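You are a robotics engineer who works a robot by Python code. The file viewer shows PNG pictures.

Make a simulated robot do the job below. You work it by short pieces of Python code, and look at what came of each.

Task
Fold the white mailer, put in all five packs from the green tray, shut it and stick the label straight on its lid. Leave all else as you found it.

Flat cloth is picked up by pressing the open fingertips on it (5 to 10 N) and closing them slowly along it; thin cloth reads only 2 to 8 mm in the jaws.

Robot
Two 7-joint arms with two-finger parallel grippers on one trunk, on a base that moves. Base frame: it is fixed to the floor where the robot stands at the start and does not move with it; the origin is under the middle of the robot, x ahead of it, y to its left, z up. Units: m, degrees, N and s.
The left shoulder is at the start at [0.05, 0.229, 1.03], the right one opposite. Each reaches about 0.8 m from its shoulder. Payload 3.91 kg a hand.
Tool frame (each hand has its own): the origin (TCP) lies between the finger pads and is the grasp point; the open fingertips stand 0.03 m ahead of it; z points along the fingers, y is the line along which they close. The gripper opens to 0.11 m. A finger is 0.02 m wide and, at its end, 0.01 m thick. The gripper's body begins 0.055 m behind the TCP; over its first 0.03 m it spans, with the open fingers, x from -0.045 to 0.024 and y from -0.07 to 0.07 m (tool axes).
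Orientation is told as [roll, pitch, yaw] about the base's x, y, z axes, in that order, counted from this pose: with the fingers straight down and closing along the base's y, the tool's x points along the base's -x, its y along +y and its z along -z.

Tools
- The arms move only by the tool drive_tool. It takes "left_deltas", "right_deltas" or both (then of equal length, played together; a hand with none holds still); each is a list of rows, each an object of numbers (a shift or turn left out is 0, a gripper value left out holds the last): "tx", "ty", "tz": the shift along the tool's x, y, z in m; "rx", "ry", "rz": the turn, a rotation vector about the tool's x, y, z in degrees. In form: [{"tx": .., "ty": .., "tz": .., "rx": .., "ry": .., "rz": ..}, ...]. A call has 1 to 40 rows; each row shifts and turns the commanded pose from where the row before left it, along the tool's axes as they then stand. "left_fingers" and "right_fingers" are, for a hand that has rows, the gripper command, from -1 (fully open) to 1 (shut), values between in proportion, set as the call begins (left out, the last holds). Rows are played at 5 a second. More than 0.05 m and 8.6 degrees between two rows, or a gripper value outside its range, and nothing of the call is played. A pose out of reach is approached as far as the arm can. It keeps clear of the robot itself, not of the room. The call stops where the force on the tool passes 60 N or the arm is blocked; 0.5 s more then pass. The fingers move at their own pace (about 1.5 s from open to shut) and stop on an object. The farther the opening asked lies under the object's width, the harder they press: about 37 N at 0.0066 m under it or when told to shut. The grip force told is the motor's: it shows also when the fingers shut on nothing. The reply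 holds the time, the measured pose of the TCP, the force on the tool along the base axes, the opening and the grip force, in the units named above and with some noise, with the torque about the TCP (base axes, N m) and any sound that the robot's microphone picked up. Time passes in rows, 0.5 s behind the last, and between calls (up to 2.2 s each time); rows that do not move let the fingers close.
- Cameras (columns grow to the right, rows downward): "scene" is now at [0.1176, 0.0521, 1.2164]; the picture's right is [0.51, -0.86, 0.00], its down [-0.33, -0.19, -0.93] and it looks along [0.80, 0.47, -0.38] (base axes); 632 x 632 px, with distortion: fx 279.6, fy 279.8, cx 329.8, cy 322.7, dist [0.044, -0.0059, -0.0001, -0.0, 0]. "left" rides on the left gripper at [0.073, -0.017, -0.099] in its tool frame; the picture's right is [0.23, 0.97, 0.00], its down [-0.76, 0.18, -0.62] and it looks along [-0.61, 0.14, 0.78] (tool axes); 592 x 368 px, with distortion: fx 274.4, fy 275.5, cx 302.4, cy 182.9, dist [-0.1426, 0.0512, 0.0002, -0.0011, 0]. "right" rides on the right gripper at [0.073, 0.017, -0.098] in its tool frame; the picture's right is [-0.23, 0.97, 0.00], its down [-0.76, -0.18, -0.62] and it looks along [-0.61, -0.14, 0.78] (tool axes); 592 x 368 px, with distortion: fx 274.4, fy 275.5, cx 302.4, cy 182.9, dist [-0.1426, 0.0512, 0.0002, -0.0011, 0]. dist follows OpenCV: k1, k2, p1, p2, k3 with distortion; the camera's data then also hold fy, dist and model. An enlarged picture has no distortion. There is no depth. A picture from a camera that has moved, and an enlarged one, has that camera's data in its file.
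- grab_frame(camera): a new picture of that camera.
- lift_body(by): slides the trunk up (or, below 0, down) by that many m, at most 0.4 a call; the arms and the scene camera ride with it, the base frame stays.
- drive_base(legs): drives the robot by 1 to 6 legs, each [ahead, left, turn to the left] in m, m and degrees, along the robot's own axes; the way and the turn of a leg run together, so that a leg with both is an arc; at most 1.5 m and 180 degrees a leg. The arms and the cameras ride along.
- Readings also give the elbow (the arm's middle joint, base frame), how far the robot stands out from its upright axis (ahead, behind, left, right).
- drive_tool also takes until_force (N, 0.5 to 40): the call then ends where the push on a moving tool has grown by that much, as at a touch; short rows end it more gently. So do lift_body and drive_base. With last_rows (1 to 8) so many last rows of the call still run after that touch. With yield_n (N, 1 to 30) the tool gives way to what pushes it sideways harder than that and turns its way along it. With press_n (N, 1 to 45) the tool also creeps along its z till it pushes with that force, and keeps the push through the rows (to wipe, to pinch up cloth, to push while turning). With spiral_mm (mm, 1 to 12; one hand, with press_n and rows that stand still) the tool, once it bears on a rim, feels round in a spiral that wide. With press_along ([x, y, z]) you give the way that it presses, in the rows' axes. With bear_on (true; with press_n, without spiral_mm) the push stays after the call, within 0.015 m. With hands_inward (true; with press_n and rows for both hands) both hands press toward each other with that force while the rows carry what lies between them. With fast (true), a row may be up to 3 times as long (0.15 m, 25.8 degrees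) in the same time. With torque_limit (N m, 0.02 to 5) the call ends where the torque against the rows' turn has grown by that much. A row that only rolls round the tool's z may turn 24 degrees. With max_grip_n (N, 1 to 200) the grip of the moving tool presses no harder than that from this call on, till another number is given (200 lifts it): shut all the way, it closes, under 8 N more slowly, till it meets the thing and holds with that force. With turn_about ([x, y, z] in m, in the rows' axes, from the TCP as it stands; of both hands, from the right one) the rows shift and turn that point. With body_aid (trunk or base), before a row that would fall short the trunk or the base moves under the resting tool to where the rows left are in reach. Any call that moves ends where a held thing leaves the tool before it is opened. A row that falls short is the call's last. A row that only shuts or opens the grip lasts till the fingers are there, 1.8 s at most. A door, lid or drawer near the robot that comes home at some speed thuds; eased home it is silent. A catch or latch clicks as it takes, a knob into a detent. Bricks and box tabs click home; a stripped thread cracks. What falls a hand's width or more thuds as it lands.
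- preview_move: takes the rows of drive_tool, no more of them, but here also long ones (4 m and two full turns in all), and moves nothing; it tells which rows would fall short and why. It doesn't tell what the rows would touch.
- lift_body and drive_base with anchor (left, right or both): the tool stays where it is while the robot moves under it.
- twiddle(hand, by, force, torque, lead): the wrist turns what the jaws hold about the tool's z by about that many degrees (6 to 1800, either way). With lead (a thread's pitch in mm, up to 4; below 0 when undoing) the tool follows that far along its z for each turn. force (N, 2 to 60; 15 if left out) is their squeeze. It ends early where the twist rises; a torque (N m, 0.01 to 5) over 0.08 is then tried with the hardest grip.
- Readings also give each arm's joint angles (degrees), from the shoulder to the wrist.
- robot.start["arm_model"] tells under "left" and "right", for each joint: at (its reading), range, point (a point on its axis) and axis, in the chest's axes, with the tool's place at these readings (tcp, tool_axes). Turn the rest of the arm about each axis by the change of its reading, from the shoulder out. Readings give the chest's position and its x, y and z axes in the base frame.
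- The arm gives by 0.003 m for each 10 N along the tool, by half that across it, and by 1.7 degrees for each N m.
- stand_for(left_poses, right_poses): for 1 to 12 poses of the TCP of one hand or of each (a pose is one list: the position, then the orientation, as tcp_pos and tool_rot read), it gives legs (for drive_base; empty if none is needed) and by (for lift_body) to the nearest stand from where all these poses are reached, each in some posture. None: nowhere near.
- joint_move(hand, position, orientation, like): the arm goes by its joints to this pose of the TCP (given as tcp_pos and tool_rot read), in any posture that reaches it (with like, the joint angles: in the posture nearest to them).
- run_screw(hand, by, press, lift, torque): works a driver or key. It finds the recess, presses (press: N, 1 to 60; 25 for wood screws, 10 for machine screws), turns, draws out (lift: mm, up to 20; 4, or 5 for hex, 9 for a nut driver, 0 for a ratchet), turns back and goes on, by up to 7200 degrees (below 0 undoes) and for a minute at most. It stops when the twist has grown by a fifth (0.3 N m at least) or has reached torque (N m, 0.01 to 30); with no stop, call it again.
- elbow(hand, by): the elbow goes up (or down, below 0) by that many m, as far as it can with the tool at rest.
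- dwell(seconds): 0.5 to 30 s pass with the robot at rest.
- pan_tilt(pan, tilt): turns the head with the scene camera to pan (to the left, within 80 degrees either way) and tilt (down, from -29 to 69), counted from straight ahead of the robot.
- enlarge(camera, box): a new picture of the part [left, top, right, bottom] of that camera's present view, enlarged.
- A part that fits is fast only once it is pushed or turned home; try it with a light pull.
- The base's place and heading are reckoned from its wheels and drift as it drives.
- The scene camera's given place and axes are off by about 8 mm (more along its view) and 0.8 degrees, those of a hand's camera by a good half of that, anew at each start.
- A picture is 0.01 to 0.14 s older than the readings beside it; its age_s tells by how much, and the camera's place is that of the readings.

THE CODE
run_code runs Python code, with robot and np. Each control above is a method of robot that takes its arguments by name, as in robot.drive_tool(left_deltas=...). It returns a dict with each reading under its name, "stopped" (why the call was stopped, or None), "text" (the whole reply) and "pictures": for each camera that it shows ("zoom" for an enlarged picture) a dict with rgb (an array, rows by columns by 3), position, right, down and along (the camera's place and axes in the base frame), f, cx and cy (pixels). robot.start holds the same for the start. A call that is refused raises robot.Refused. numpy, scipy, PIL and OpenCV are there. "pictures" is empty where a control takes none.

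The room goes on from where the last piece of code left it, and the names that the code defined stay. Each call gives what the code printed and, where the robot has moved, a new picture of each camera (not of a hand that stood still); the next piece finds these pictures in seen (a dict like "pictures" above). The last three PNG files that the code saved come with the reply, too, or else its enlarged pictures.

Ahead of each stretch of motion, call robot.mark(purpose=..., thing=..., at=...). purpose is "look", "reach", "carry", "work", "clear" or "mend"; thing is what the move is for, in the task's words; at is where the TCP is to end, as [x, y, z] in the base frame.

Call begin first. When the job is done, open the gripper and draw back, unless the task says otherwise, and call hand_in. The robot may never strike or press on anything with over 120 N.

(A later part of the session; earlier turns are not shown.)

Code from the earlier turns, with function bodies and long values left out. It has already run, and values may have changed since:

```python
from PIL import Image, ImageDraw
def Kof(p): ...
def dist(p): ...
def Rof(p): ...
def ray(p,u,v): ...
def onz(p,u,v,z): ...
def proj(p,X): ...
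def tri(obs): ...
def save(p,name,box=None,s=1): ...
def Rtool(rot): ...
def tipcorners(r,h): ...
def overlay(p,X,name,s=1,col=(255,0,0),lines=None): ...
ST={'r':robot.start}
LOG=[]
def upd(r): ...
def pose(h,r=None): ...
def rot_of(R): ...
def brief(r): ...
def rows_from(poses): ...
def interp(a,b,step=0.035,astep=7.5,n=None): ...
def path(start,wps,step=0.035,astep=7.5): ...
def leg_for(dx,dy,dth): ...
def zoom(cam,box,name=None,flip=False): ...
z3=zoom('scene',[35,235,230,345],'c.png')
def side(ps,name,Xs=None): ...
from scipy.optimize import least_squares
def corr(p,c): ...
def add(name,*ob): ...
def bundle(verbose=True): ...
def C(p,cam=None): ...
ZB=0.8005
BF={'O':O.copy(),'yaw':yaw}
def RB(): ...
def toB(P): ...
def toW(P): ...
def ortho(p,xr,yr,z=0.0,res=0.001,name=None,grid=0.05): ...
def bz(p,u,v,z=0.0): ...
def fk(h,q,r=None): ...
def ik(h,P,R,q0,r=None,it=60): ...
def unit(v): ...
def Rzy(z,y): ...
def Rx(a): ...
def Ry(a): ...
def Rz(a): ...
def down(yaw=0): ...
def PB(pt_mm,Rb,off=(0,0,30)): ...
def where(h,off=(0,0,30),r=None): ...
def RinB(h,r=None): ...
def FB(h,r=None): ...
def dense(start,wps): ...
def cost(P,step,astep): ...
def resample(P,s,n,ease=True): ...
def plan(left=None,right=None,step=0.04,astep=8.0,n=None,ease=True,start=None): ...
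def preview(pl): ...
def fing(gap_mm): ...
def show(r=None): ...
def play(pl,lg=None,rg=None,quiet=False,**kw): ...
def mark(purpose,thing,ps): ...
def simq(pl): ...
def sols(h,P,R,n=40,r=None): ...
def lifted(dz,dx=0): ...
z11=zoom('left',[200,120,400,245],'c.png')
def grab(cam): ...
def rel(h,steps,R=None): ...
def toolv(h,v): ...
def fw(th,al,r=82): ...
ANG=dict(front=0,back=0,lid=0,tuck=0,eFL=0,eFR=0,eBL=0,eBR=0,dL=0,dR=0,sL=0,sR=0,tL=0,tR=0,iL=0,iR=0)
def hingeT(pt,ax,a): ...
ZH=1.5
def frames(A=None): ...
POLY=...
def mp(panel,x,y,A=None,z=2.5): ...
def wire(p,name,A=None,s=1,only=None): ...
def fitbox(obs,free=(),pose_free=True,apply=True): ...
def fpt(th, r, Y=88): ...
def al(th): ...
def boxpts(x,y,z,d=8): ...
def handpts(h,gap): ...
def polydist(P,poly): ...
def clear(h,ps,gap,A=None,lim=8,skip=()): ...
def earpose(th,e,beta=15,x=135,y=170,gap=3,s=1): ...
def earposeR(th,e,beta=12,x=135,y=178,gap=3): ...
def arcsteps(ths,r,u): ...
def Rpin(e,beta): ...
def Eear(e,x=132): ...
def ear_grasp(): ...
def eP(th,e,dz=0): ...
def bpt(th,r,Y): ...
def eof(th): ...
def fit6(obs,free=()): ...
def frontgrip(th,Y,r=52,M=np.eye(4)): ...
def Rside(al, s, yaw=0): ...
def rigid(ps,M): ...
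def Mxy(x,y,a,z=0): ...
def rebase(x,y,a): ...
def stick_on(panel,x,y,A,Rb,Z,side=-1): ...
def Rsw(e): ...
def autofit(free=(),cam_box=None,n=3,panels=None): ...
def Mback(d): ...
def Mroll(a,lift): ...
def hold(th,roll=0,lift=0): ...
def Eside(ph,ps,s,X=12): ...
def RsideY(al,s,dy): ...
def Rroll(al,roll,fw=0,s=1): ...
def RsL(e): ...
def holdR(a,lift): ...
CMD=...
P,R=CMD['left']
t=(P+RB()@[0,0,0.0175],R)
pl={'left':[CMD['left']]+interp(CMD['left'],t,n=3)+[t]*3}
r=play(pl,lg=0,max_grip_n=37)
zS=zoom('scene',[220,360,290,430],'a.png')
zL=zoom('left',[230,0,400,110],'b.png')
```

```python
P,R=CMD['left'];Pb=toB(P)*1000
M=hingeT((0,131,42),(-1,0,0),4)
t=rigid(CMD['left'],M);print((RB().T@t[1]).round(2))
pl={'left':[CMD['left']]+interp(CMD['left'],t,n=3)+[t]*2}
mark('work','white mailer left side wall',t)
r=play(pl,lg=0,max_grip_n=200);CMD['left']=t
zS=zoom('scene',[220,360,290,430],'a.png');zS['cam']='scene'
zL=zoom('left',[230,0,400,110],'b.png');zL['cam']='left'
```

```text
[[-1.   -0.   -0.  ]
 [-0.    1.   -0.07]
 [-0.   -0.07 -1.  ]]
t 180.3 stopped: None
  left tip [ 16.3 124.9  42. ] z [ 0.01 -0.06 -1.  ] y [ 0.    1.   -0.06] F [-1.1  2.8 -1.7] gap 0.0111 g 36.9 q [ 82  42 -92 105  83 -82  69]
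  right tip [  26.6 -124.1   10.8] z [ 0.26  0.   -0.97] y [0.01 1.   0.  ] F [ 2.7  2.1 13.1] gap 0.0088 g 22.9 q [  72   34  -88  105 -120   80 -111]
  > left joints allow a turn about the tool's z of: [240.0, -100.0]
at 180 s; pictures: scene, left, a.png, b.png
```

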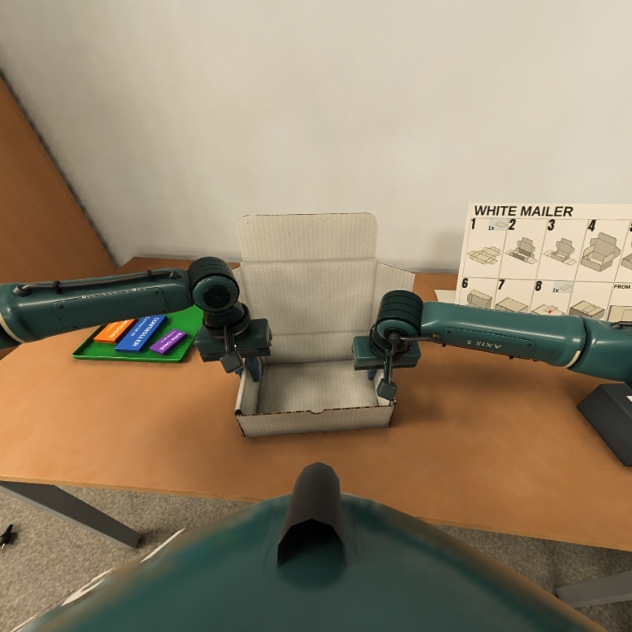

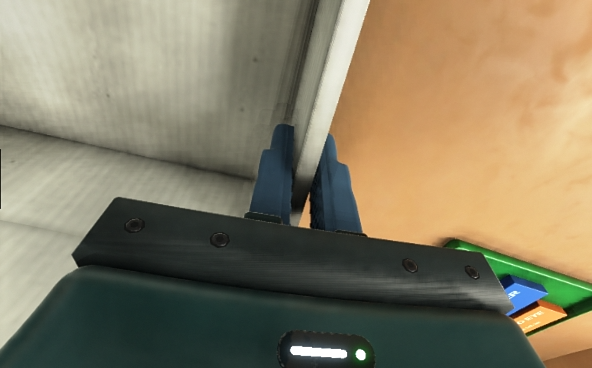

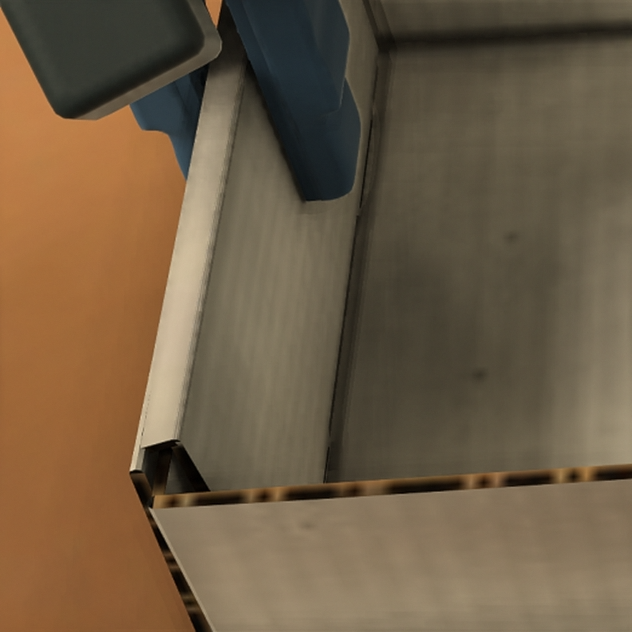

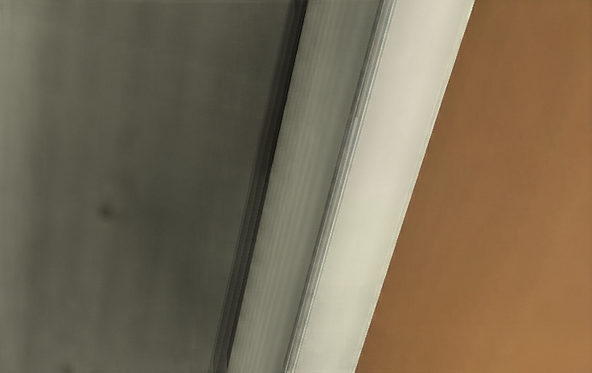

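```python
M=hingeT((0,128,62),(1,0,0),4.5)
t=rigid(CMD['left'],M);t=(t[0]+RB()@[0,-0.0008,0],t[1])
pl={'left':[CMD['left']]+interp(CMD['left'],t,n=3)+[t]*2}
r=play(pl);CMD['left']=t
zS=zoom('scene',[220,360,290,430],'a.png');zS['cam']='scene'
zL=zoom('left',[230,0,400,110],'b.png');zL['cam']='left'
zR=zoom('right',[470,20,592,130],'c.png');zR['cam']='right'
```

```text
t 181.3 stopped: None
  left tip [ 14.9 126.1  42.3] z [ 0.01  0.   -1.  ] y [-0.  1.  0.] F [-2.   3.4  1. ] gap 0.0091 g 31.8 q [ 82  40 -93 105  82 -84  71]
  right tip [  26.5 -124.3   10.8] z [ 0.26  0.   -0.97] y [0.01 1.   0.01] F [ 1.5  0.9 14.8] gap 0.0088 g 22.8 q [  72   34  -88  105 -120   80 -111]
  > left joints allow a turn about the tool's z of: [240.0, -100.0]
at 181 s; pictures: scene, left, a.png, b.png, c.png
```

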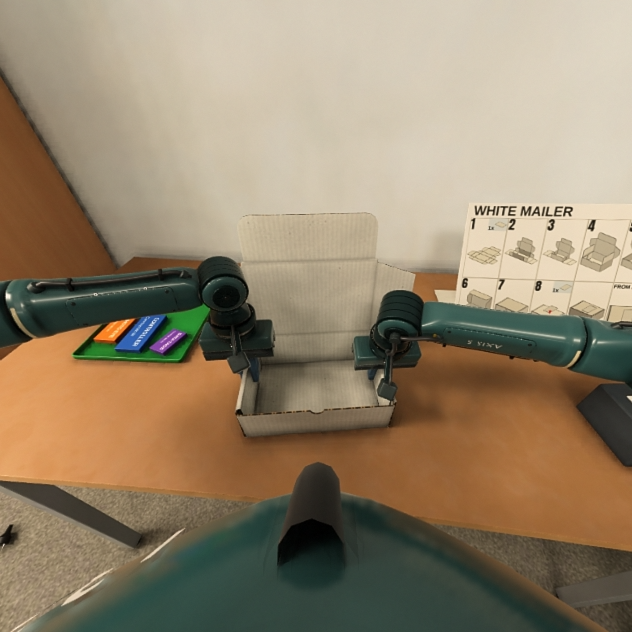

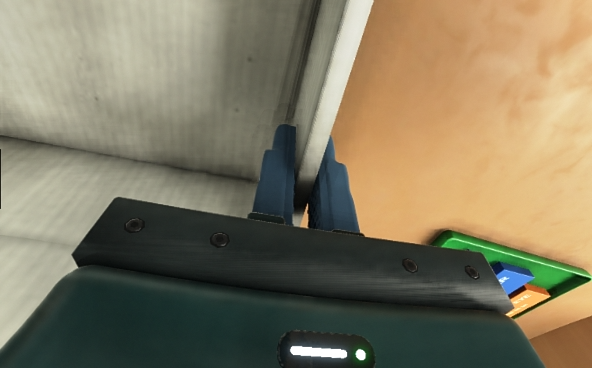

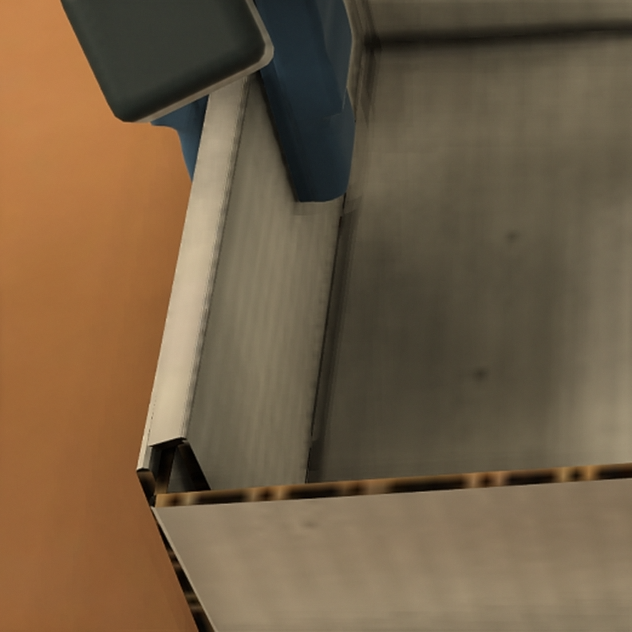

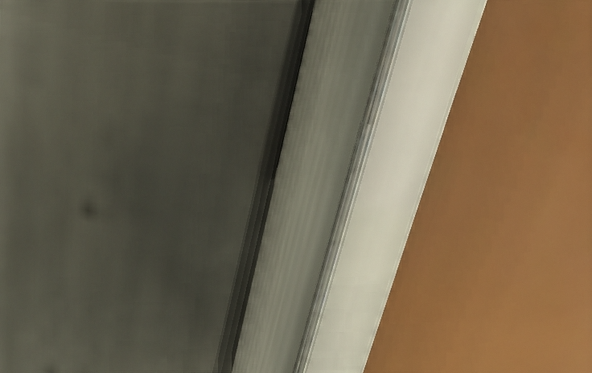

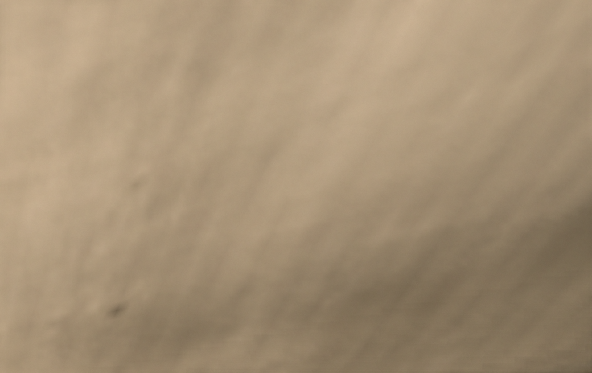

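```python
import inspect
print(BF, ANG)
show()
```

```text
{'O': array([0.5718, 0.6138, 0.8005]), 'yaw': np.float64(0.46774329683876154)} {'front': np.float64(85.05836328105471), 'back': np.float64(84.44536312791281), 'lid': 0, 'tuck': 0, 'eFL': np.float64(78.70674703601955), 'eFR': 89, 'eBL': np.float64(85.35292374445646), 'eBR': 90, 'dL': 0, 'dR': 0, 'sL': 0, 'sR': np.float64(90.01030391941582), 'tL': 0, 'tR': 90, 'iL': 0, 'iR': 90}
t 181.3 stopped: None
  left tip [ 14.9 126.1  42.3] z [ 0.01  0.   -1.  ] y [-0.  1.  0.] F [-2.   3.4  1. ] gap 0.0091 g 31.8 q [ 82  40 -93 105  82 -84  71]
  right tip [  26.5 -124.3   10.8] z [ 0.26  0.   -0.97] y [0.01 1.   0.01] F [ 1.5  0.9 14.8] gap 0.0088 g 22.8 q [  72   34  -88  105 -120   80 -111]
  > left joints allow a turn about the tool's z of: [240.0, -100.0]
at 181 s; pictures: none, as the robot has not moved
```

```python
print(POLY, ZH, ZB)
ps=grab('scene');pl_=grab('left');pr=grab('right')
save(ps,'s.png',s=1.5);save(pl_,'l.png',s=1.5);save(pr,'r.png',s=1.5)
```

```text
{'base': [(-82, -128.5), (82, -128.5), (82, 128.5), (-82, 128.5)], 'front': [(-82, -125.5), (-82, 125.5), (-164, 125.5), (-164, 11), (-154, 0), (-164, -11), (-164, -125.5)], 'back': [(82, -125.5), (163, -125.5), (163, 125.5), (82, 125.5)], 'lid': [(163, -117.5), (321, -117.5), (321, 117.5), (163, 117.5)], 'tuck': [(321, -112), (383, -112), (398, -97), (398, 97), (383, 112), (321, 112)], 'eFL': [(-84.5, 125.5), (-84.5, 198.5), (-88.5, 202.5), (-146.5, 202.5), (-159, 177.5), (-162, 125.5)], 'eBL': [(84.5, 125.5), (84.5, 198.5), (88.5, 202.5), (146, 202.5), (158.5, 177.5), (161, 125.5)], 'dL': [(166, 117.5), (172, 140), (185, 159), (207, 178), (232, 190.5), (289, 190.5), (316, 117.5)], 'sL': [(-82.5, 128.5), (-82.5, 212), (82.5, 212), (82.5, 128.5)], 'tL':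 [(-79.5, 212), (-79.5, 219), (79.5, 219), (79.5, 212)], 'iL': [(-79, 219), (-75.5, 299), (-59, 299), (-57, 302), (-30, 302), (-28, 299), (28, 299), (30, 302), (57, 302), (59, 299), (75.5, 299), (79, 219)], 'eFR': [(-84.5, -125.5), (-84.5, -198.5), (-88.5, -202.5), (-146.5, -202.5), (-159, -177.5), (-162, -125.5)], 'eBR': [(84.5, -125.5), (84.5, -198.5), (88.5, -202.5), (146, -202.5), (158.5, -177.5), (161, -125.5)], 'dR': [(166, -117.5), (172, -140), (185, -159), (207, -178), (232, -190.5), (289, -190.5), (316, -117.5)], 'sR': [(-82.5, -128.5), (-82.5, -212), (82.5, -212), (82.5, -128.5)], 'tR': [(-79.5, -212), (-79.5, -219), (79.5, -219), (79.5, -212)], 'iR': [(-79, -219), (-75.5, -299), (-59, -299), (-57, -302), (-30, -302), (-28, -299), (28, -299), (30, -302), (57, -302), (59, -299), (75.5, -299), (79, -219)]} 1.5 0.8005
at 181 s; pictures: s.png, l.png, r.png
```

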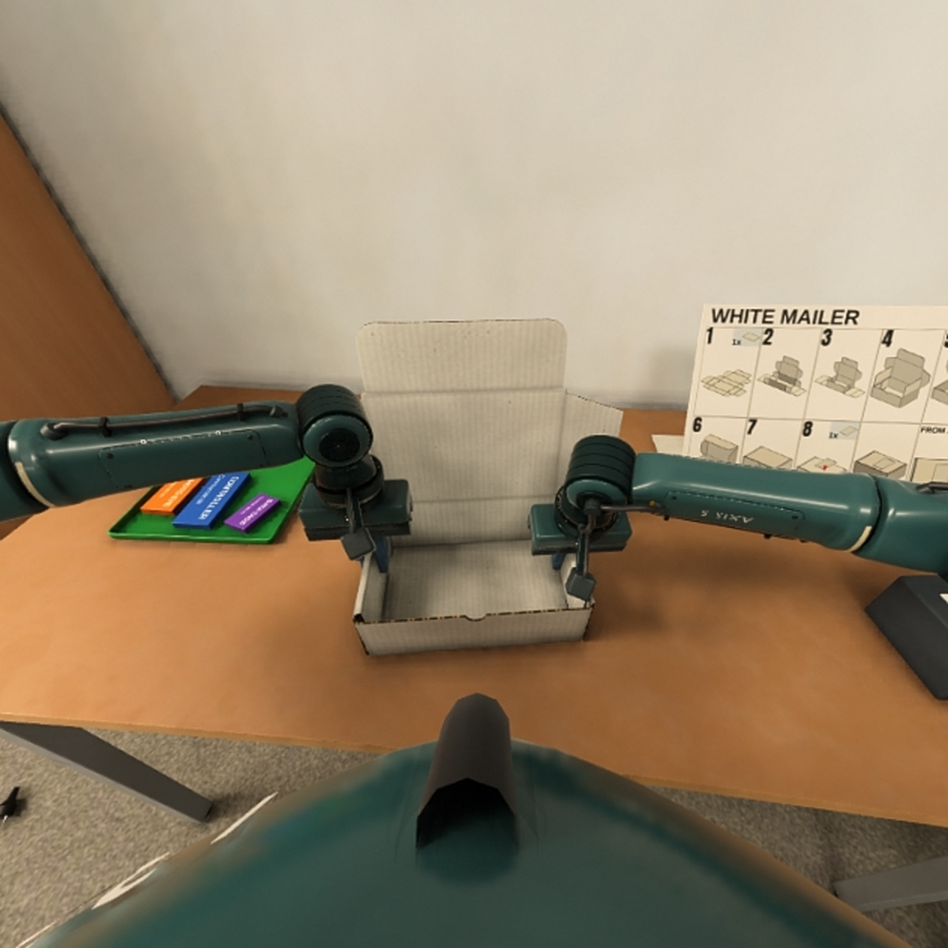

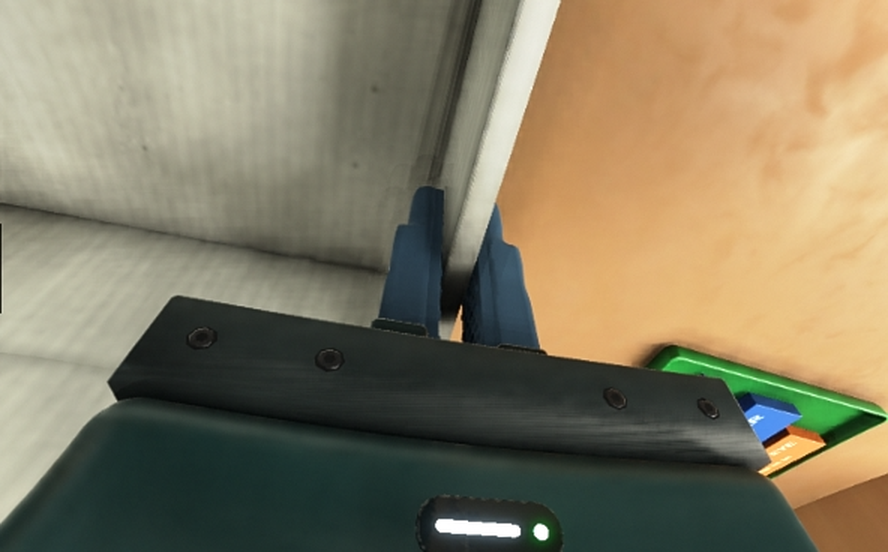

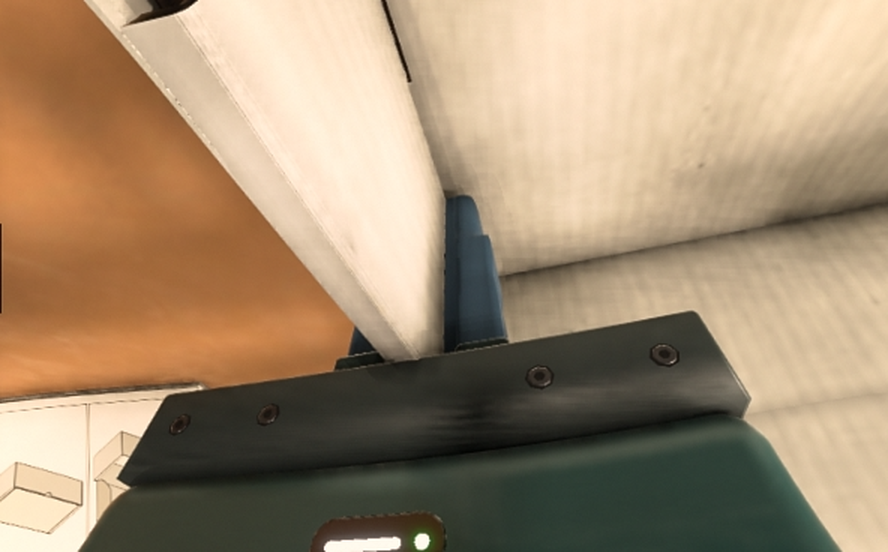

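```python
def tipof(ps,off=(0,0,30)): return (toB(ps[0]+ps[1]@(np.array(off)/1000))*1000).round(1)
print(tipof(CMD['left']),tipof(CMD['right']))
for r in LOG[-22:]:
    print(r['t'],r['stopped'],'L',where('left',r=r).round(1),FB('left',r).round(0),r['left_finger_gap'],'R',where('right',r=r).round(1),FB('right',r).round(0),r['right_finger_gap'],r['right_grip_force'])
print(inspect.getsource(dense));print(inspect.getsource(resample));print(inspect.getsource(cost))
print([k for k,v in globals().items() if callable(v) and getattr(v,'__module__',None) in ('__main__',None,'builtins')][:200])
```

```text
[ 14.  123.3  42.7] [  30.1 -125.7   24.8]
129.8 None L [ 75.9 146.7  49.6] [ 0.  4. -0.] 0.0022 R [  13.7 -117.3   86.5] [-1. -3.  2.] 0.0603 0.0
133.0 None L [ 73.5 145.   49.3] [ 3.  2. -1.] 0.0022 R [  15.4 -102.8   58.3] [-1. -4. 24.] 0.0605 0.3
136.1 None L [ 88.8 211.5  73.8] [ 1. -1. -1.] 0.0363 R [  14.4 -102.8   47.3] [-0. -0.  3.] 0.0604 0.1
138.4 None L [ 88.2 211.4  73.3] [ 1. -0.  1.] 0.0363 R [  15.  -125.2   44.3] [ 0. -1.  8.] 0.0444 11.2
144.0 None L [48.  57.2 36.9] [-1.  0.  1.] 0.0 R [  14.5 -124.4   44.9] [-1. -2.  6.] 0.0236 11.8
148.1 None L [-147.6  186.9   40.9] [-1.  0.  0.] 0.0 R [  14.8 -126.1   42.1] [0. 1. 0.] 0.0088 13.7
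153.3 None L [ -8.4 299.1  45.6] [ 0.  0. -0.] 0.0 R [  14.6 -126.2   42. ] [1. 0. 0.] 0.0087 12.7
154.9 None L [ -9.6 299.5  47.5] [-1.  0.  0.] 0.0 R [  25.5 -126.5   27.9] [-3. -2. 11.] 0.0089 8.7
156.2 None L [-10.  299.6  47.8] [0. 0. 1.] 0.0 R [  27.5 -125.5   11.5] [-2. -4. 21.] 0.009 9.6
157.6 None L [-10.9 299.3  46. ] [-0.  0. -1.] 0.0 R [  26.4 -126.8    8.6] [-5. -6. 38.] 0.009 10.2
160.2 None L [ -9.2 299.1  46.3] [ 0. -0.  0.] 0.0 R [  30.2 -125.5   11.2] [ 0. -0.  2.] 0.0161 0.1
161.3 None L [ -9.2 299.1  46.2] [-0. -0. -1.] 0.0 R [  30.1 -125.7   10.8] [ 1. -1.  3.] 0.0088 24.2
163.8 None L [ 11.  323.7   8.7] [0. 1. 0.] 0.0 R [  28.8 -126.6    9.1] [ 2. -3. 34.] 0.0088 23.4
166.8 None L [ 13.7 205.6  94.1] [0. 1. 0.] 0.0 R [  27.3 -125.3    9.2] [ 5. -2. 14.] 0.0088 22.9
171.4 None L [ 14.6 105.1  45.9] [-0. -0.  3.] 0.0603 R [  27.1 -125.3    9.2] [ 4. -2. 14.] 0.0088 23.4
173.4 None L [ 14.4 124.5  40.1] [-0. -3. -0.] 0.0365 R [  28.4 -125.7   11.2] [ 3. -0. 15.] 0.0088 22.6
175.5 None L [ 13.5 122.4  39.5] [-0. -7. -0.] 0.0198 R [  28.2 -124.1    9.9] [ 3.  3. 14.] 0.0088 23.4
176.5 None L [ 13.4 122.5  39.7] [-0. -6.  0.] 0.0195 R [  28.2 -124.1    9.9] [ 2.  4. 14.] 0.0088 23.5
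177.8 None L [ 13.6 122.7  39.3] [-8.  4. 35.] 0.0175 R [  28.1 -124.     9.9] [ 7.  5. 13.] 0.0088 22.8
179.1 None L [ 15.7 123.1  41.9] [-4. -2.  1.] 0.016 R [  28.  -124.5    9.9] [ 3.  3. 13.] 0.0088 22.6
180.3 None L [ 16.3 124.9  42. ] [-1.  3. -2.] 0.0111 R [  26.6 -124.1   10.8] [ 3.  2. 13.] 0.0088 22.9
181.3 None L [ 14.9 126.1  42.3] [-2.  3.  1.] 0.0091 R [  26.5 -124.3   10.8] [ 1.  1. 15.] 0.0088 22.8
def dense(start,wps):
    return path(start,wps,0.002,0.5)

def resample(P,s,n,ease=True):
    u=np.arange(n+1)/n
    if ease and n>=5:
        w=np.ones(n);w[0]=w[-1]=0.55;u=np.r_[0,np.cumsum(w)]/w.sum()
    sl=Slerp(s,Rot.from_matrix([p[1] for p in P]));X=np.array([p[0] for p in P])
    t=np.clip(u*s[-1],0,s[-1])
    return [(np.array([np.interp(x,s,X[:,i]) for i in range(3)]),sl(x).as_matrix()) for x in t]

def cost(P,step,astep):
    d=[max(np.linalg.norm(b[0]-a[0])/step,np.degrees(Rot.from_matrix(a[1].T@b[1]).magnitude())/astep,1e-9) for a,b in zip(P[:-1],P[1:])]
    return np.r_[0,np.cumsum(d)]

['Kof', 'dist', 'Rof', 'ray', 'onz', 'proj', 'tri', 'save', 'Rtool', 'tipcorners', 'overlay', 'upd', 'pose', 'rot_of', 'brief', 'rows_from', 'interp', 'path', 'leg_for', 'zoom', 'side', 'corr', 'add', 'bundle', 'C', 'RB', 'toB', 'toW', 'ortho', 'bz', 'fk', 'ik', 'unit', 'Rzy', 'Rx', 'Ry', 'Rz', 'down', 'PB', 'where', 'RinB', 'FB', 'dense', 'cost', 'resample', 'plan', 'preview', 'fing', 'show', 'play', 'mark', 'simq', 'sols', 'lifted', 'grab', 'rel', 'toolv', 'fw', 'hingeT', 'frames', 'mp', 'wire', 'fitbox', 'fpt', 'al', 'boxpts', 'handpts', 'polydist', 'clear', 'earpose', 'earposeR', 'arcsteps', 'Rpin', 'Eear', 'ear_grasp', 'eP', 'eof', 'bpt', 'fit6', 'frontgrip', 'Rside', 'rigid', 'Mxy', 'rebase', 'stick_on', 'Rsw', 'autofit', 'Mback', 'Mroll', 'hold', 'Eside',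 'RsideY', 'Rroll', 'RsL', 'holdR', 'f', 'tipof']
at 181 s; pictures: none, as the robot has not moved
```

```python
tg=PB((24,124.2,20),Ry(-15)@down(0))
mark('work','left side wall of the mailer: press its tabs into the slots',tg)
pl=plan(left=[tg],step=0.008,astep=4,start=CMD)
print(len(pl['left']))
r=play(pl,lg=0,max_grip_n=8)
CMD['left']=tg
r=upd(robot.drive_tool(left_deltas=[{}]*5,press_n=36,press_along=toolv('left',(0,0,-1))));show()
```

```text
5
t 182.8 stopped: None
  left tip [ 27.6 126.2  25.5] z [ 0.27  0.   -0.96] y [0. 1. 0.] F [-0.2  3.6 12.3] gap 0.0098 g 9.2 q [ 80  42 -96 114  63 -79  80]
  right tip [  26.5 -124.5   10.8] z [ 0.26 -0.   -0.97] y [0.01 1.   0.  ] F [ 3.4  2.  14.8] gap 0.0088 g 23.3 q [  72   33  -88  105 -120   81 -111]
  > left joints allow a turn about the tool's z of: [260.0, -130.0]
  > heard: click, click
t 184.2 stopped: None
  left tip [ 26.1 125.2   7.9] z [ 0.26  0.   -0.96] y [0. 1. 0.] F [-3.3  6.7 30.1] gap 0.0098 g 9.4 q [ 78  41 -97 112  61 -78  80]
  right tip [  27.1 -125.4   11.4] z [ 0.26 -0.   -0.97] y [0.01 1.   0.  ] F [ 5.4  1.6 13.4] gap 0.0088 g 23.6 q [  72   33  -88  105 -120   80 -111]
  > left joints allow a turn about the tool's z of: [270.0, -150.0]
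at 184 s; pictures: scene, left
```

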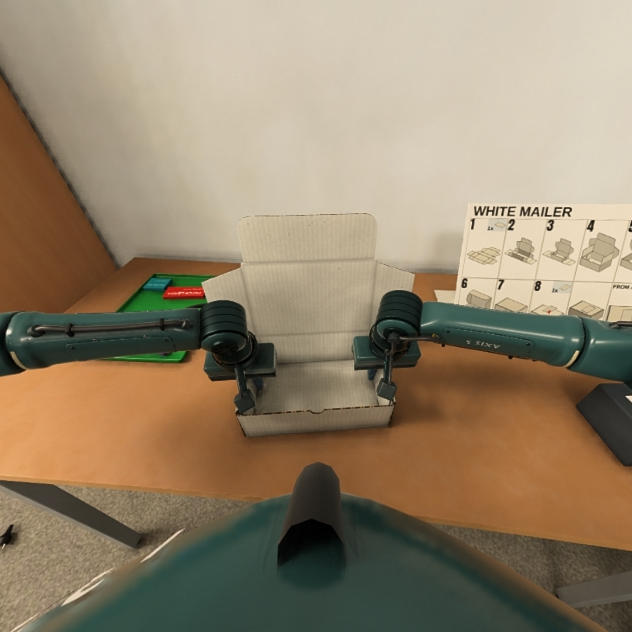

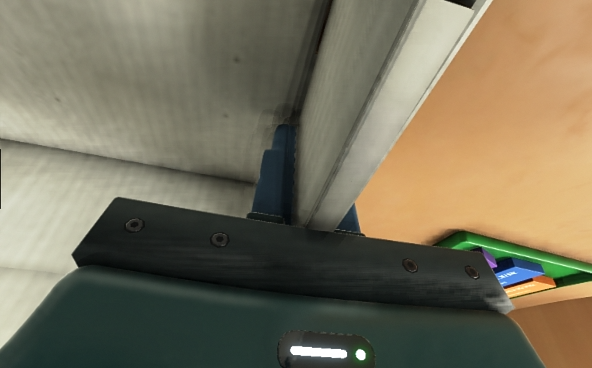

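```python
for r in LOG:
    if 'heard' in r['text']: print(r['t'],[l for l in r['text'].split('\n') if 'heard' in l])
print([ (round(r['t'],1)) for r in LOG])
zl=zoom('left',(250,0,500,240),'zl.png');zr=zoom('right',(60,0,330,240),'zr.png')
zs=zoom('scene',(210,330,420,450),'zs.png')
```

```text
182.8 ['heard: click, click']
[3.8, 5.2, 7.0, 9.1, 10.4, 15.1, 16.2, 18.2, 19.4, 22.1, 23.3, 24.0, 25.6, 27.3, 29.3, 32.1, 33.9, 38.2, 39.7, 42.8, 45.5, 46.8, 49.1, 54.8, 55.8, 56.8, 58.4, 61.0, 62.4, 64.8, 66.0, 67.5, 70.8, 72.1, 76.7, 80.2, 82.3, 89.5, 90.9, 92.6, 94.8, 100.0, 103.7, 108.8, 111.4, 119.0, 120.2, 121.6, 123.6, 127.3, 129.8, 133.0, 136.1, 138.4, 144.0, 148.1, 153.3, 154.9, 156.2, 157.6, 160.2, 161.3, 163.8, 166.8, 171.4, 173.4, 175.5, 176.5, 177.8, 179.1, 180.3, 181.3, 182.8, 184.2]
at 184 s; pictures: zl.png, zr.png, zs.png
```

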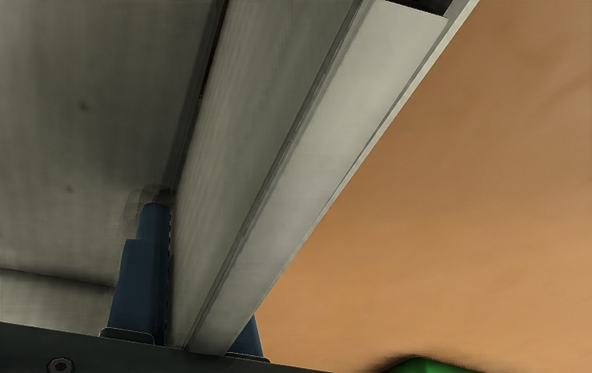

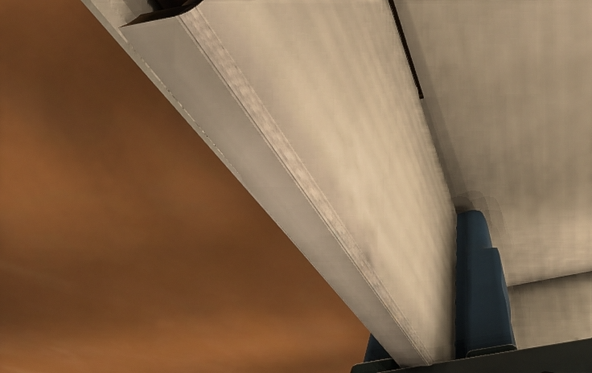

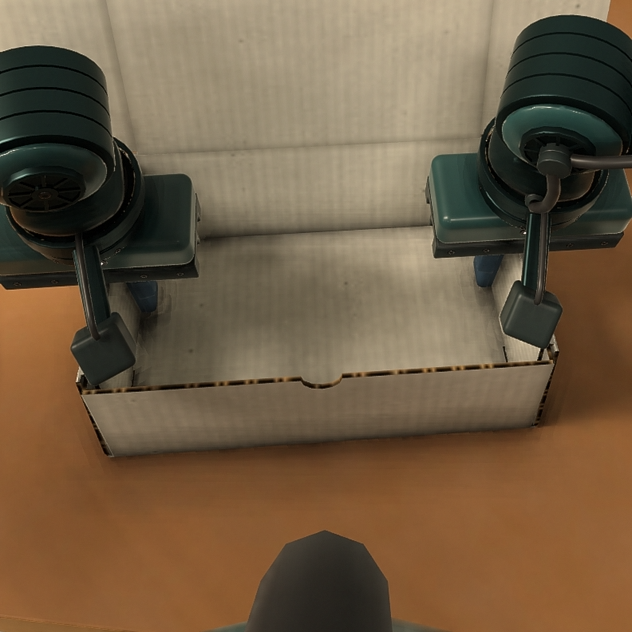

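```python
zl=zoom('left',(270,0,370,75),None);zr=zoom('right',(205,0,305,75),None)
def enh(z,name,lo=None,hi=None):
    a=np.array(z['rgb']).astype(float);lo=np.percentile(a,0.5) if lo is None else lo;hi=np.percentile(a,99.5) if hi is None else hi
    Image.fromarray((np.clip((a-lo)/(hi-lo),0,1)**0.8*255).astype(np.uint8)).resize((int(a.shape[1]*1.5),int(a.shape[0]*1.5)),Image.LANCZOS).save(name)
enh(zl,'zl.png');enh(zr,'zr.png')
zs=zoom('scene',(350,375,410,435),None);enh(zs,'zs.png')
```

```text
at 184 s; pictures: zl.png, zr.png, zs.png
```

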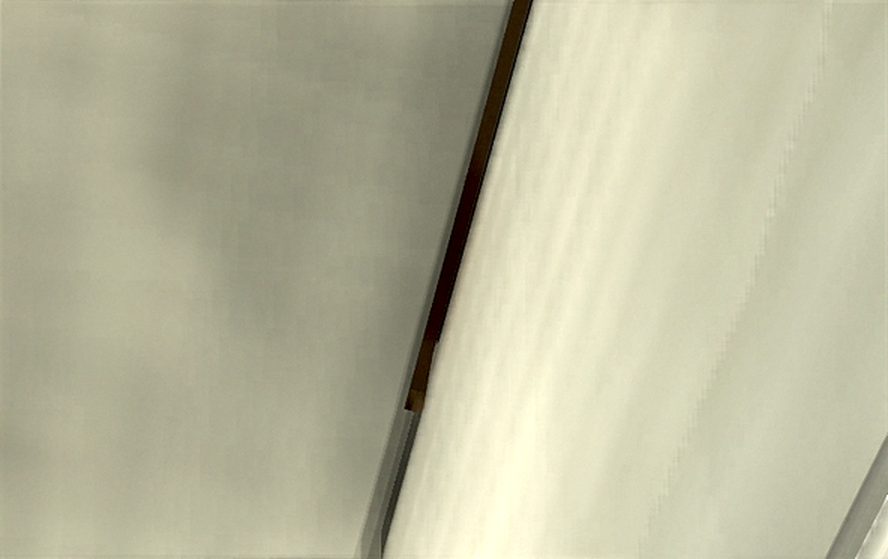

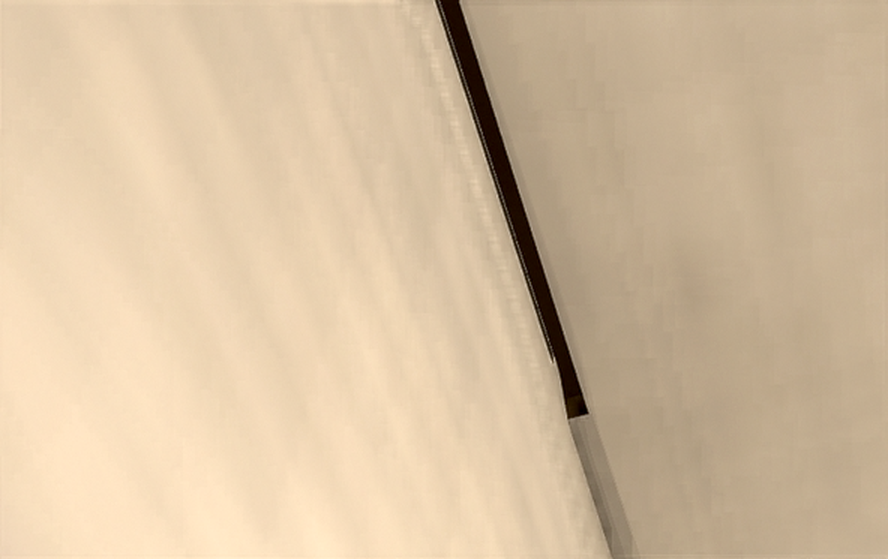

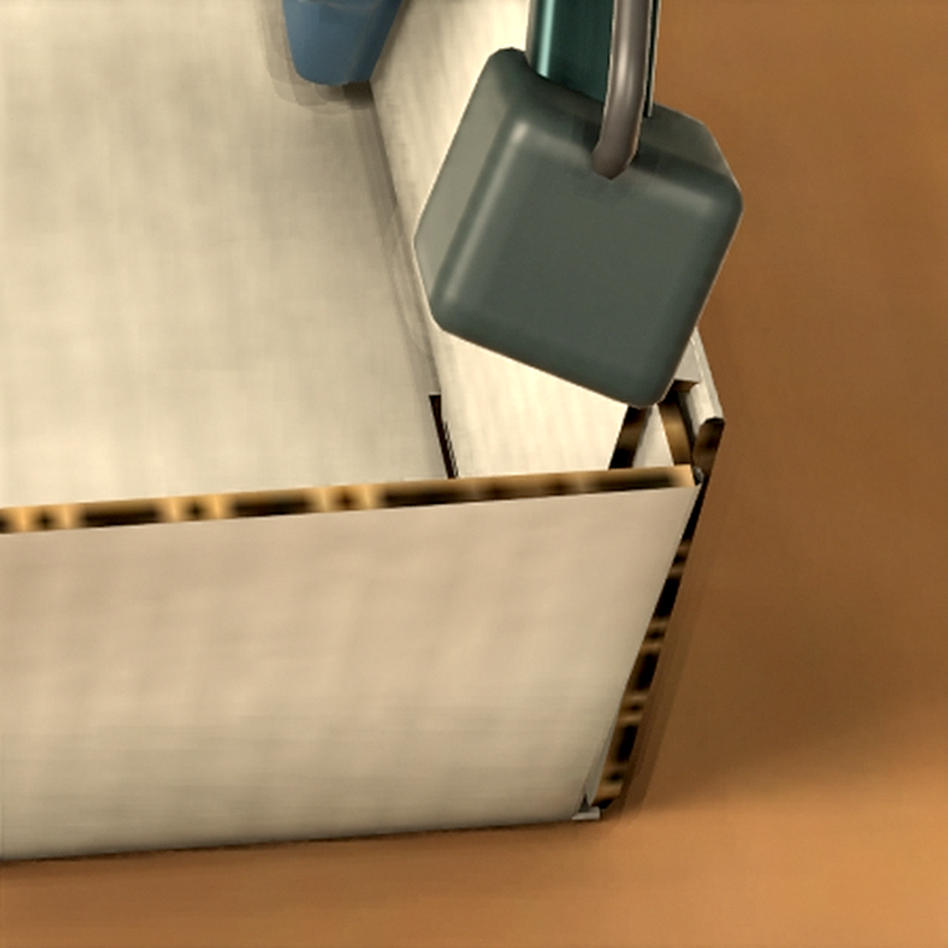

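```python
mark('work','right side wall of the mailer: press its tabs home',pose('right'))
r=upd(robot.drive_tool(right_deltas=[{}]*7,right_fingers=fing(12.5),press_n=36,press_along=toolv('right',(0,0,-1)),max_grip_n=200));show()
zr=zoom('right',(205,0,305,75),None);enh(zr,'zr.png')
```

```text
t 185.9 stopped: None
  left tip [ 26.  125.2   7.7] z [ 0.26  0.   -0.97] y [-0.  1.  0.] F [-1.3  5.  27.8] gap 0.0097 g 8.8 q [ 78  41 -96 112  61 -77  80]
  right tip [  25.8 -123.6    6.4] z [ 0.24  0.01 -0.97] y [-0.    1.    0.01] F [ 0.1  0.3 34.8] gap 0.0128 g 0.1 q [  72   33  -88  104 -119   80 -112]
  > right joints allow a turn about the tool's z of: [320.0, -70.0]
  > heard: click, click
at 186 s; pictures: scene, right, zr.png
```

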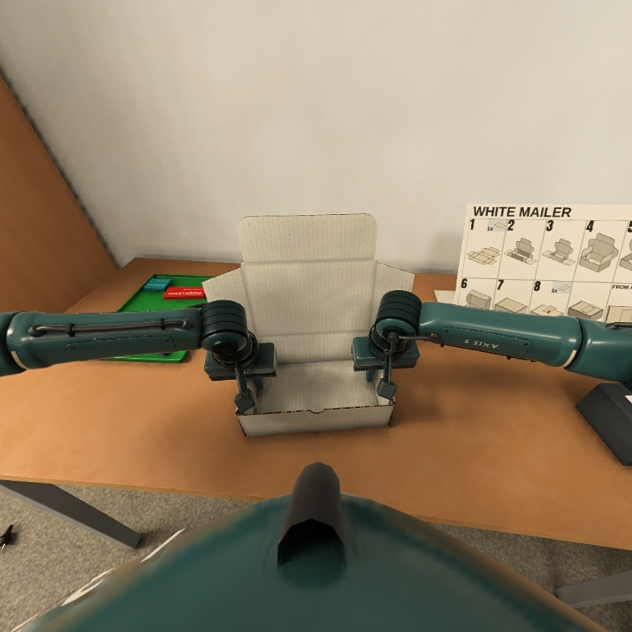

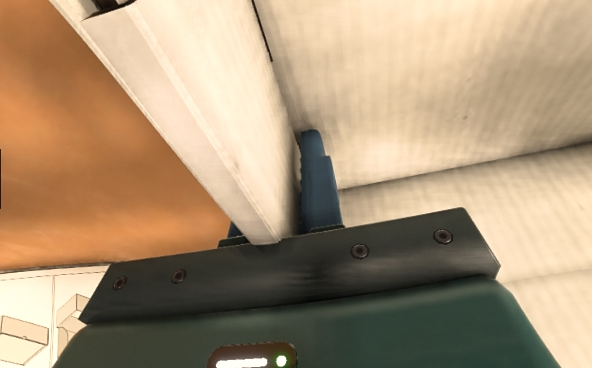

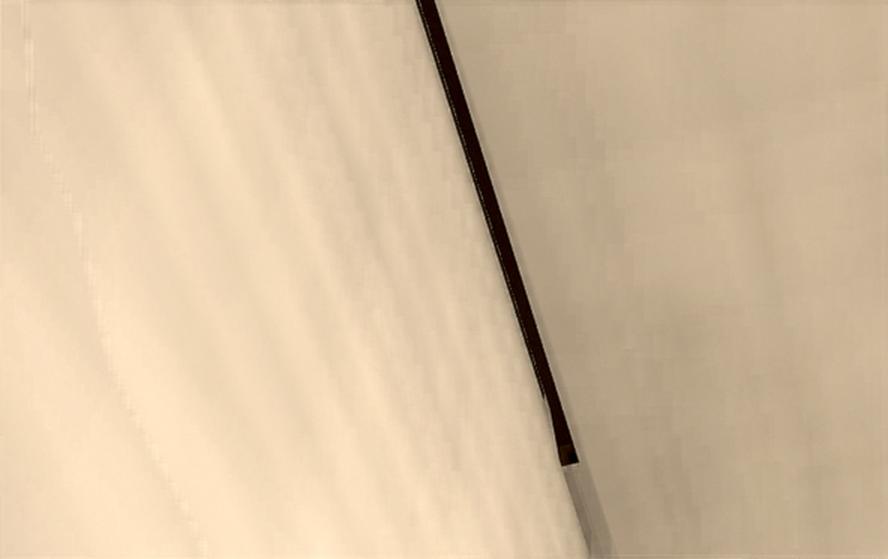

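```python
ANG.update(sL=90,tL=90,iL=90,eFL=90,eBL=90,sR=90,eFR=90)
print(ST['r']['text'])
ps=grab('scene');cp=C(ps)
def rob(r=None):
    r=r or ST['r']; return r
print([k for k in ST['r'].keys()])
for u,v in[(5,480),(200,497),(430,517),(625,534),(133,258),(230,263),(440,272)]:
    print(u,v,onz(cp,u,v,0.8).round(3),(bz(ps,u,v)*1000).round())
save(z3,'a.png');save(z11,'b.png')
zt=zoom('scene',(95,250,225,380),'c.png')
```

```text
t: 185.9
left_tcp_pos: [0.5316, 0.7337, 0.8372]
left_tool_rot: [0.2, -15.2, 26.9]
left_contact_force: [-3.4, 3.9, 27.8]
left_mean force: [-3.98, 3.19, 28.13]
left_moment: [-0.1, 0.61, -0.09]
left_finger_gap: 0.0097
left_grip_force: 8.8
left_joint angles: [78.1, 41.3, -96.5, 112.0, 61.2, -77.3, 80.2]
left_elbow: [0.2884, 0.9276, 1.0742]
right_tcp_pos: [0.6442, 0.5116, 0.836]
right_tool_rot: [0.5, -13.9, 26.8]
right_contact_force: [0.0, 0.3, 34.8]
right_mean force: [1.7, 1.72, 27.26]
right_moment: [-0.61, 1.13, -0.07]
right_finger_gap: 0.0128
right_grip_force: 0.1
right_joint angles: [72.0, 33.1, -88.0, 103.8, -119.0, 80.1, -112.4]
right_elbow: [0.6044, 0.1927, 1.0435]
right joints allow a turn about the tool's z of: [320.0, -70.0]
trunk travel left (down, up): [-0.348, 0.155]
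robot x, y, heading: [0.172, 0.4345, 21.9]
stands out: [0.496, 0.295, 0.48, 0.439]
chest position: [0.1718, 0.4289, 1.128]
chest axes: [[0.9276, 0.3736, 0.0046], [-0.3736, 0.9276, -0.0004], [-0.0044, -0.0014, 1.0]]
head pan, tilt: [-0.1, 42.0]
heard: click, click
['stopped', 'text', 't', 'left_tcp_pos', 'left_tool_rot', 'left_contact_force', 'left_mean force', 'left_moment', 'left_finger_gap', 'left_grip_force', 'left_joint angles', 'left_elbow', 'right_tcp_pos', 'right_tool_rot', 'right_contact_force', 'right_mean force', 'right_moment', 'right_finger_gap', 'right_grip_force', 'right_joint angles', 'right_elbow', "right joints allow a turn about the tool's z of", 'trunk travel left (down, up)', 'robot x, y, heading', 'stands out', 'chest position', 'chest axes', 'head pan, tilt', 'heard', 'pictures']
5 480 [0.249 1.    0.8  ] [-114.  489.    0.]
200 497 [0.337 0.704 0.8  ] [-169.  186.    0.]
430 517 [0.442 0.377 0.8  ] [-223. -153.    0.]
625 534 [0.528 0.13  0.8  ] [-258. -412.    0.]
133 258 [0.83  1.414 0.8  ] [590. 598.   0.]
230 263 [0.93  1.096 0.8  ] [536. 269.   0.]
440 272 [1.138 0.432 0.8  ] [ 423. -417.    0.]
at 186 s; pictures: a.png, b.png, c.png
```

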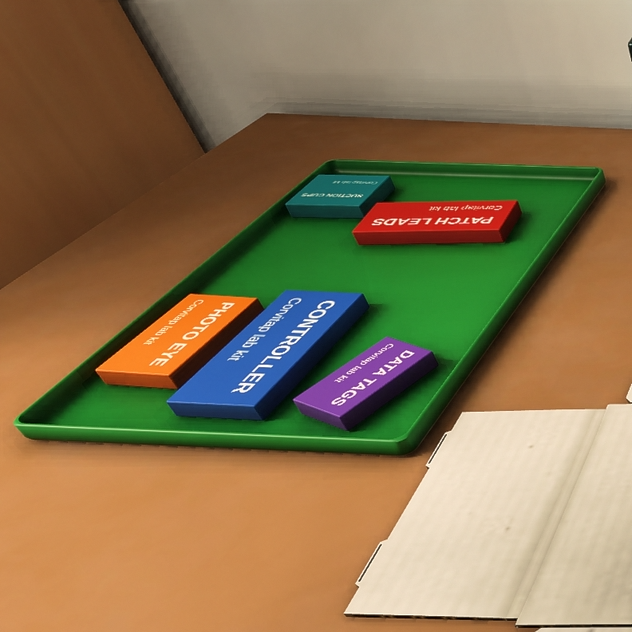

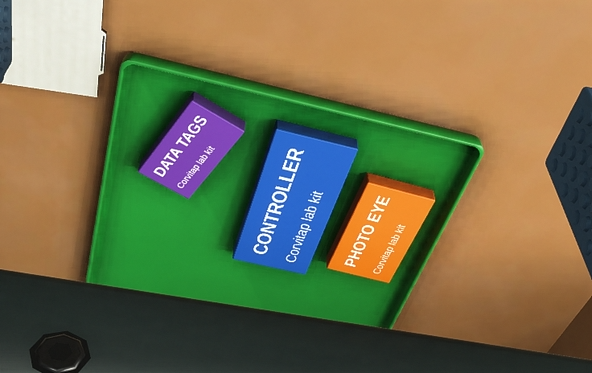

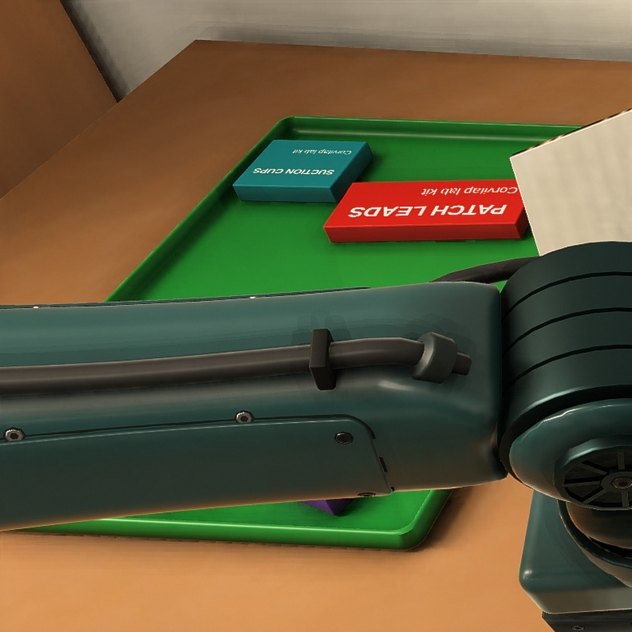

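```python
z3['cam']='scene';zt['cam']='scene'
print(z11.get('cam'),np.round(z11['position'],3),np.round(z3['position'],3),np.round(zt['position'],3))
if not z11.get('cam'): z11['cam']='left'
def cub(x,sx,sy,top,z0):
    cx,cy,yaw,L,W,H=x
    return np.r_[np.array([cx,cy])+Rz(yaw)[:2,:2]@[sx*L/2,sy*W/2],z0+(H if top else 0)]
OBS={'orange':[(z3,96,371,-1,1,1),(z3,172,375,-1,-1,1),(z3,257,297,1,-1,1),(z3,191,294,1,1,1),(z3,105,385,-1,1,0),(z3,178,390,-1,-1,0),
   (z11,328,267,1,-1,1),(z11,386,283,1,1,1),(z11,435,199,-1,1,1),(z11,367,181,-1,-1,1)],
 'blue':[(z3,167,402,-1,1,1),(z3,256,406,-1,-1,1),(z3,364,293,1,-1,1),(z3,288,291,1,1,1),(z3,176,417,-1,1,0),(z3,263,421,-1,-1,0),(z3,368,307,1,-1,0),
   (z11,233,258,1,-1,1),(z11,305,274,1,1,1),(z11,358,148,-1,1,1),(z11,276,128,-1,-1,1)],
 'purple':[(z3,293,400,-1,1,1),(z3,342,418,-1,-1,1),(z3,432,351,1,-1,1),(z3,384,336,1,1,1),(z3,301,416,-1,1,0),(z3,349,432,-1,-1,0),(z3,438,366,1,-1,0),
   (z11,139,169,1,-1,1),(z11,189,198,1,1,1),(z11,244,131,-1,1,1),(z11,193,104,-1,-1,1)],
 # long axis pointing to the right (-Y): sx=+1 right end, sy=+1 far side
 'red':[(z3,353,231,-1,-1,1),(z3,500,229,1,-1,1),(z3,518,199,1,1,1),(z3,376,202,-1,1,1),(z3,359,245,-1,-1,0),(z3,504,242,1,-1,0),(z3,522,212,1,1,0),
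   (zt,324,225,-1,-1,1),(zt,517,222,1,-1,1),(zt,348,182,-1,1,1),(zt,330,242,-1,-1,0),(zt,521,239,1,-1,0)],
 'teal':[(z3,286,205,-1,-1,1),(z3,357,205,1,-1,1),(z3,391,176,1,1,1),(z3,319,175,-1,1,1),(z3,292,218,-1,-1,0),(z3,362,218,1,-1,0),(z3,395,188,1,1,0),
   (zt,233,184,-1,-1,1),(zt,329,187,1,-1,1),(zt,368,142,1,1,1),(zt,274,140,-1,1,1),(zt,240,200,-1,-1,0),(zt,334,204,1,-1,0),(zt,373,157,1,1,0)]}
X0={'orange':[200,500,0,100,50,20],'blue':[200,430,0,120,60,20],'purple':[170,360,-30,80,40,20],'red':[370,380,-90,120,50,20],'teal':[420,480,-90,70,60,20]}
def fitpack(obs,x0,z0=3,fix=None):
    cps=[C(o[0]) for o in obs]
    def res(x):
        out=[]
        for c,(p,u,v,sx,sy,t) in zip(cps,obs):
            W=toW(cub(x,sx,sy,t,z0)/1000);out+=list((proj(c,W)[0]-[u,v])/c['f']*np.dot(W-c['position'],c['along'])*1000)
        return np.r_[out,(x[3:]-np.array(x0[3:]))*(fix or 0.001)]
    s=least_squares(res,np.array(x0,float));return s.x,np.sqrt((res(s.x)[:-3]**2).mean())
PK={}
for k in OBS:
    PK[k],e=fitpack(OBS[k],X0[k]);print(k,PK[k].round(1),round(e,2))
for u,v in[(14,422),(408,443),(604,168),(325,159)]: print((bz(z3,u,v,0.016)*1000).round())
print(robot.start['text'][:1500])
```

```text
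None [0.278 0.88  1.227] [0.287 0.476 1.183] [0.283 0.474 1.281]
orange [218.3 474.9  -9.9  85.1  48.7   9.6] 0.86
blue [200.9 410.1  -8.8 119.5  55.2   9.3] 0.81
purple [163.  338.3 -28.   68.2  39.7  10. ] 1.05
red [358.  356.4 -92.4 109.6  43.5  11.7] 0.73
teal [406.5 448.5 -97.6  58.4  49.3  10.9] 0.67
[131. 522.  16.]
[ 94. 287.  16.]
[423. 242.  16.]
[458. 478.  16.]
t: 0.0
left_tcp_pos: [0.338, 0.3956, 1.0287]
left_tool_rot: [0.1, 0.0, 0.0]
left_contact_force: [0.1, 0.0, -0.1]
left_moment: [0.02, 0.01, -0.01]
left_finger_gap: 0.11
left_grip_force: 0.1
left_joint angles: [2.9, 116.5, 15.5, 110.0, 121.3, -96.8, 24.9]
left_elbow: [0.0613, 0.5072, 1.1722]
right_tcp_pos: [0.4158, 0.0304, 1.0271]
right_tool_rot: [0.1, 0.0, 0.1]
right_contact_force: [0.7, 0.1, -0.5]
right_moment: [-0.02, 0.01, 0.02]
right_finger_gap: 0.1098
right_grip_force: 0.0
right_joint angles: [103.1, 6.0, -71.6, 82.5, -78.9, 110.8, -99.3]
right_elbow: [0.3512, -0.243, 1.1055]
trunk travel left (down, up): [-0.25, 0.253]
robot x, y, heading: [0.002, -0.001, 0.1]
stands out: [0.461, 0.295, 0.576, 0.306]
chest position: [-0.0007, -0.0008, 1.0309]
chest axes: [[1.0, 0.0, 0.0], [0.0, 1.0, 0.0], [0.0, 0.0, 1.0]]
head pan, tilt: [30.6, 22.2]
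at 186 s; pictures: none, as the robot has not moved
```

```python
print(robot.start['arm_model']['left'])
def pl6(ps): return [float(x) for x in ps[0]]+[float(x) for x in rot_of(ps[1])]
G={'purple':PB((163,338,5),down(-28)),'blue':PB((201,410,5),down(-9)),'orange':PB((218,475,5),down(-100)),'red':PB((358,356,5),down(-92)),'teal':PB((406,448,5),down(-98))}
B=[PB((10,0,10),down(0)),PB((10,0,120),down(0))]
for ks in (['purple','blue','orange'],['red'],['red','teal'],list(G)):
    r=robot.stand_for(left_poses=[pl6(G[k]) for k in ks]+[pl6(b) for b in B]);print(ks,r['text'])
```

```text
{'at': [2.87, 116.48, 15.5, 109.98, 121.34, -96.75, 24.9], 'range': [[-66.0, 170.0], [-23.0, 147.0], [-147.0, 147.0], [2.0, 144.0], [-164.0, 164.0], [-115.0, 115.0], [-172.0, 172.0]], 'point': [[0.05, 0.1646, 0.0], [0.05, 0.229, 0.0], [0.0479, 0.3122, 0.0414], [0.0621, 0.5041, 0.1438], [0.1546, 0.48, 0.1654], [0.3384, 0.3948, 0.1894], [0.3384, 0.3948, 0.1344]], 'axis': [[0.0, -1.0, 0.0], [0.9987, 0.0, 0.0501], [0.0223, -0.8951, -0.4453], [0.3101, 0.4296, -0.8481], [-0.9009, 0.4179, -0.1177], [-0.4208, -0.9072, 0.0], [-0.0001, 0.0, 1.0]], 'slides': [False, False, False, False, False, False, False], 'tcp': [0.3384, 0.3948, -0.0006], 'tool_axes': [[-1.0, -0.0003, -0.0001], [-0.0003, 1.0, 0.0], [0.0001, 0.0, -1.0]]}
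['purple', 'blue', 'orange'] legs: [[0.075, 0.075, 0.0], [0.0, 0.0, -15.0]]
by: 0.0
['red'] legs: [[0.075, 0.15, 0.0], [0.0, 0.0, -30.0]]
by: -0.1
['red', 'teal'] legs: [[0.075, 0.3, 0.0], [0.0, 0.0, -60.0]]
by: -0.2
['purple', 'blue', 'orange', 'red', 'teal'] legs: [[0.075, 0.3, 0.0], [0.0, 0.0, -60.0]]
by: -0.2
at 186 s; pictures: scene
```

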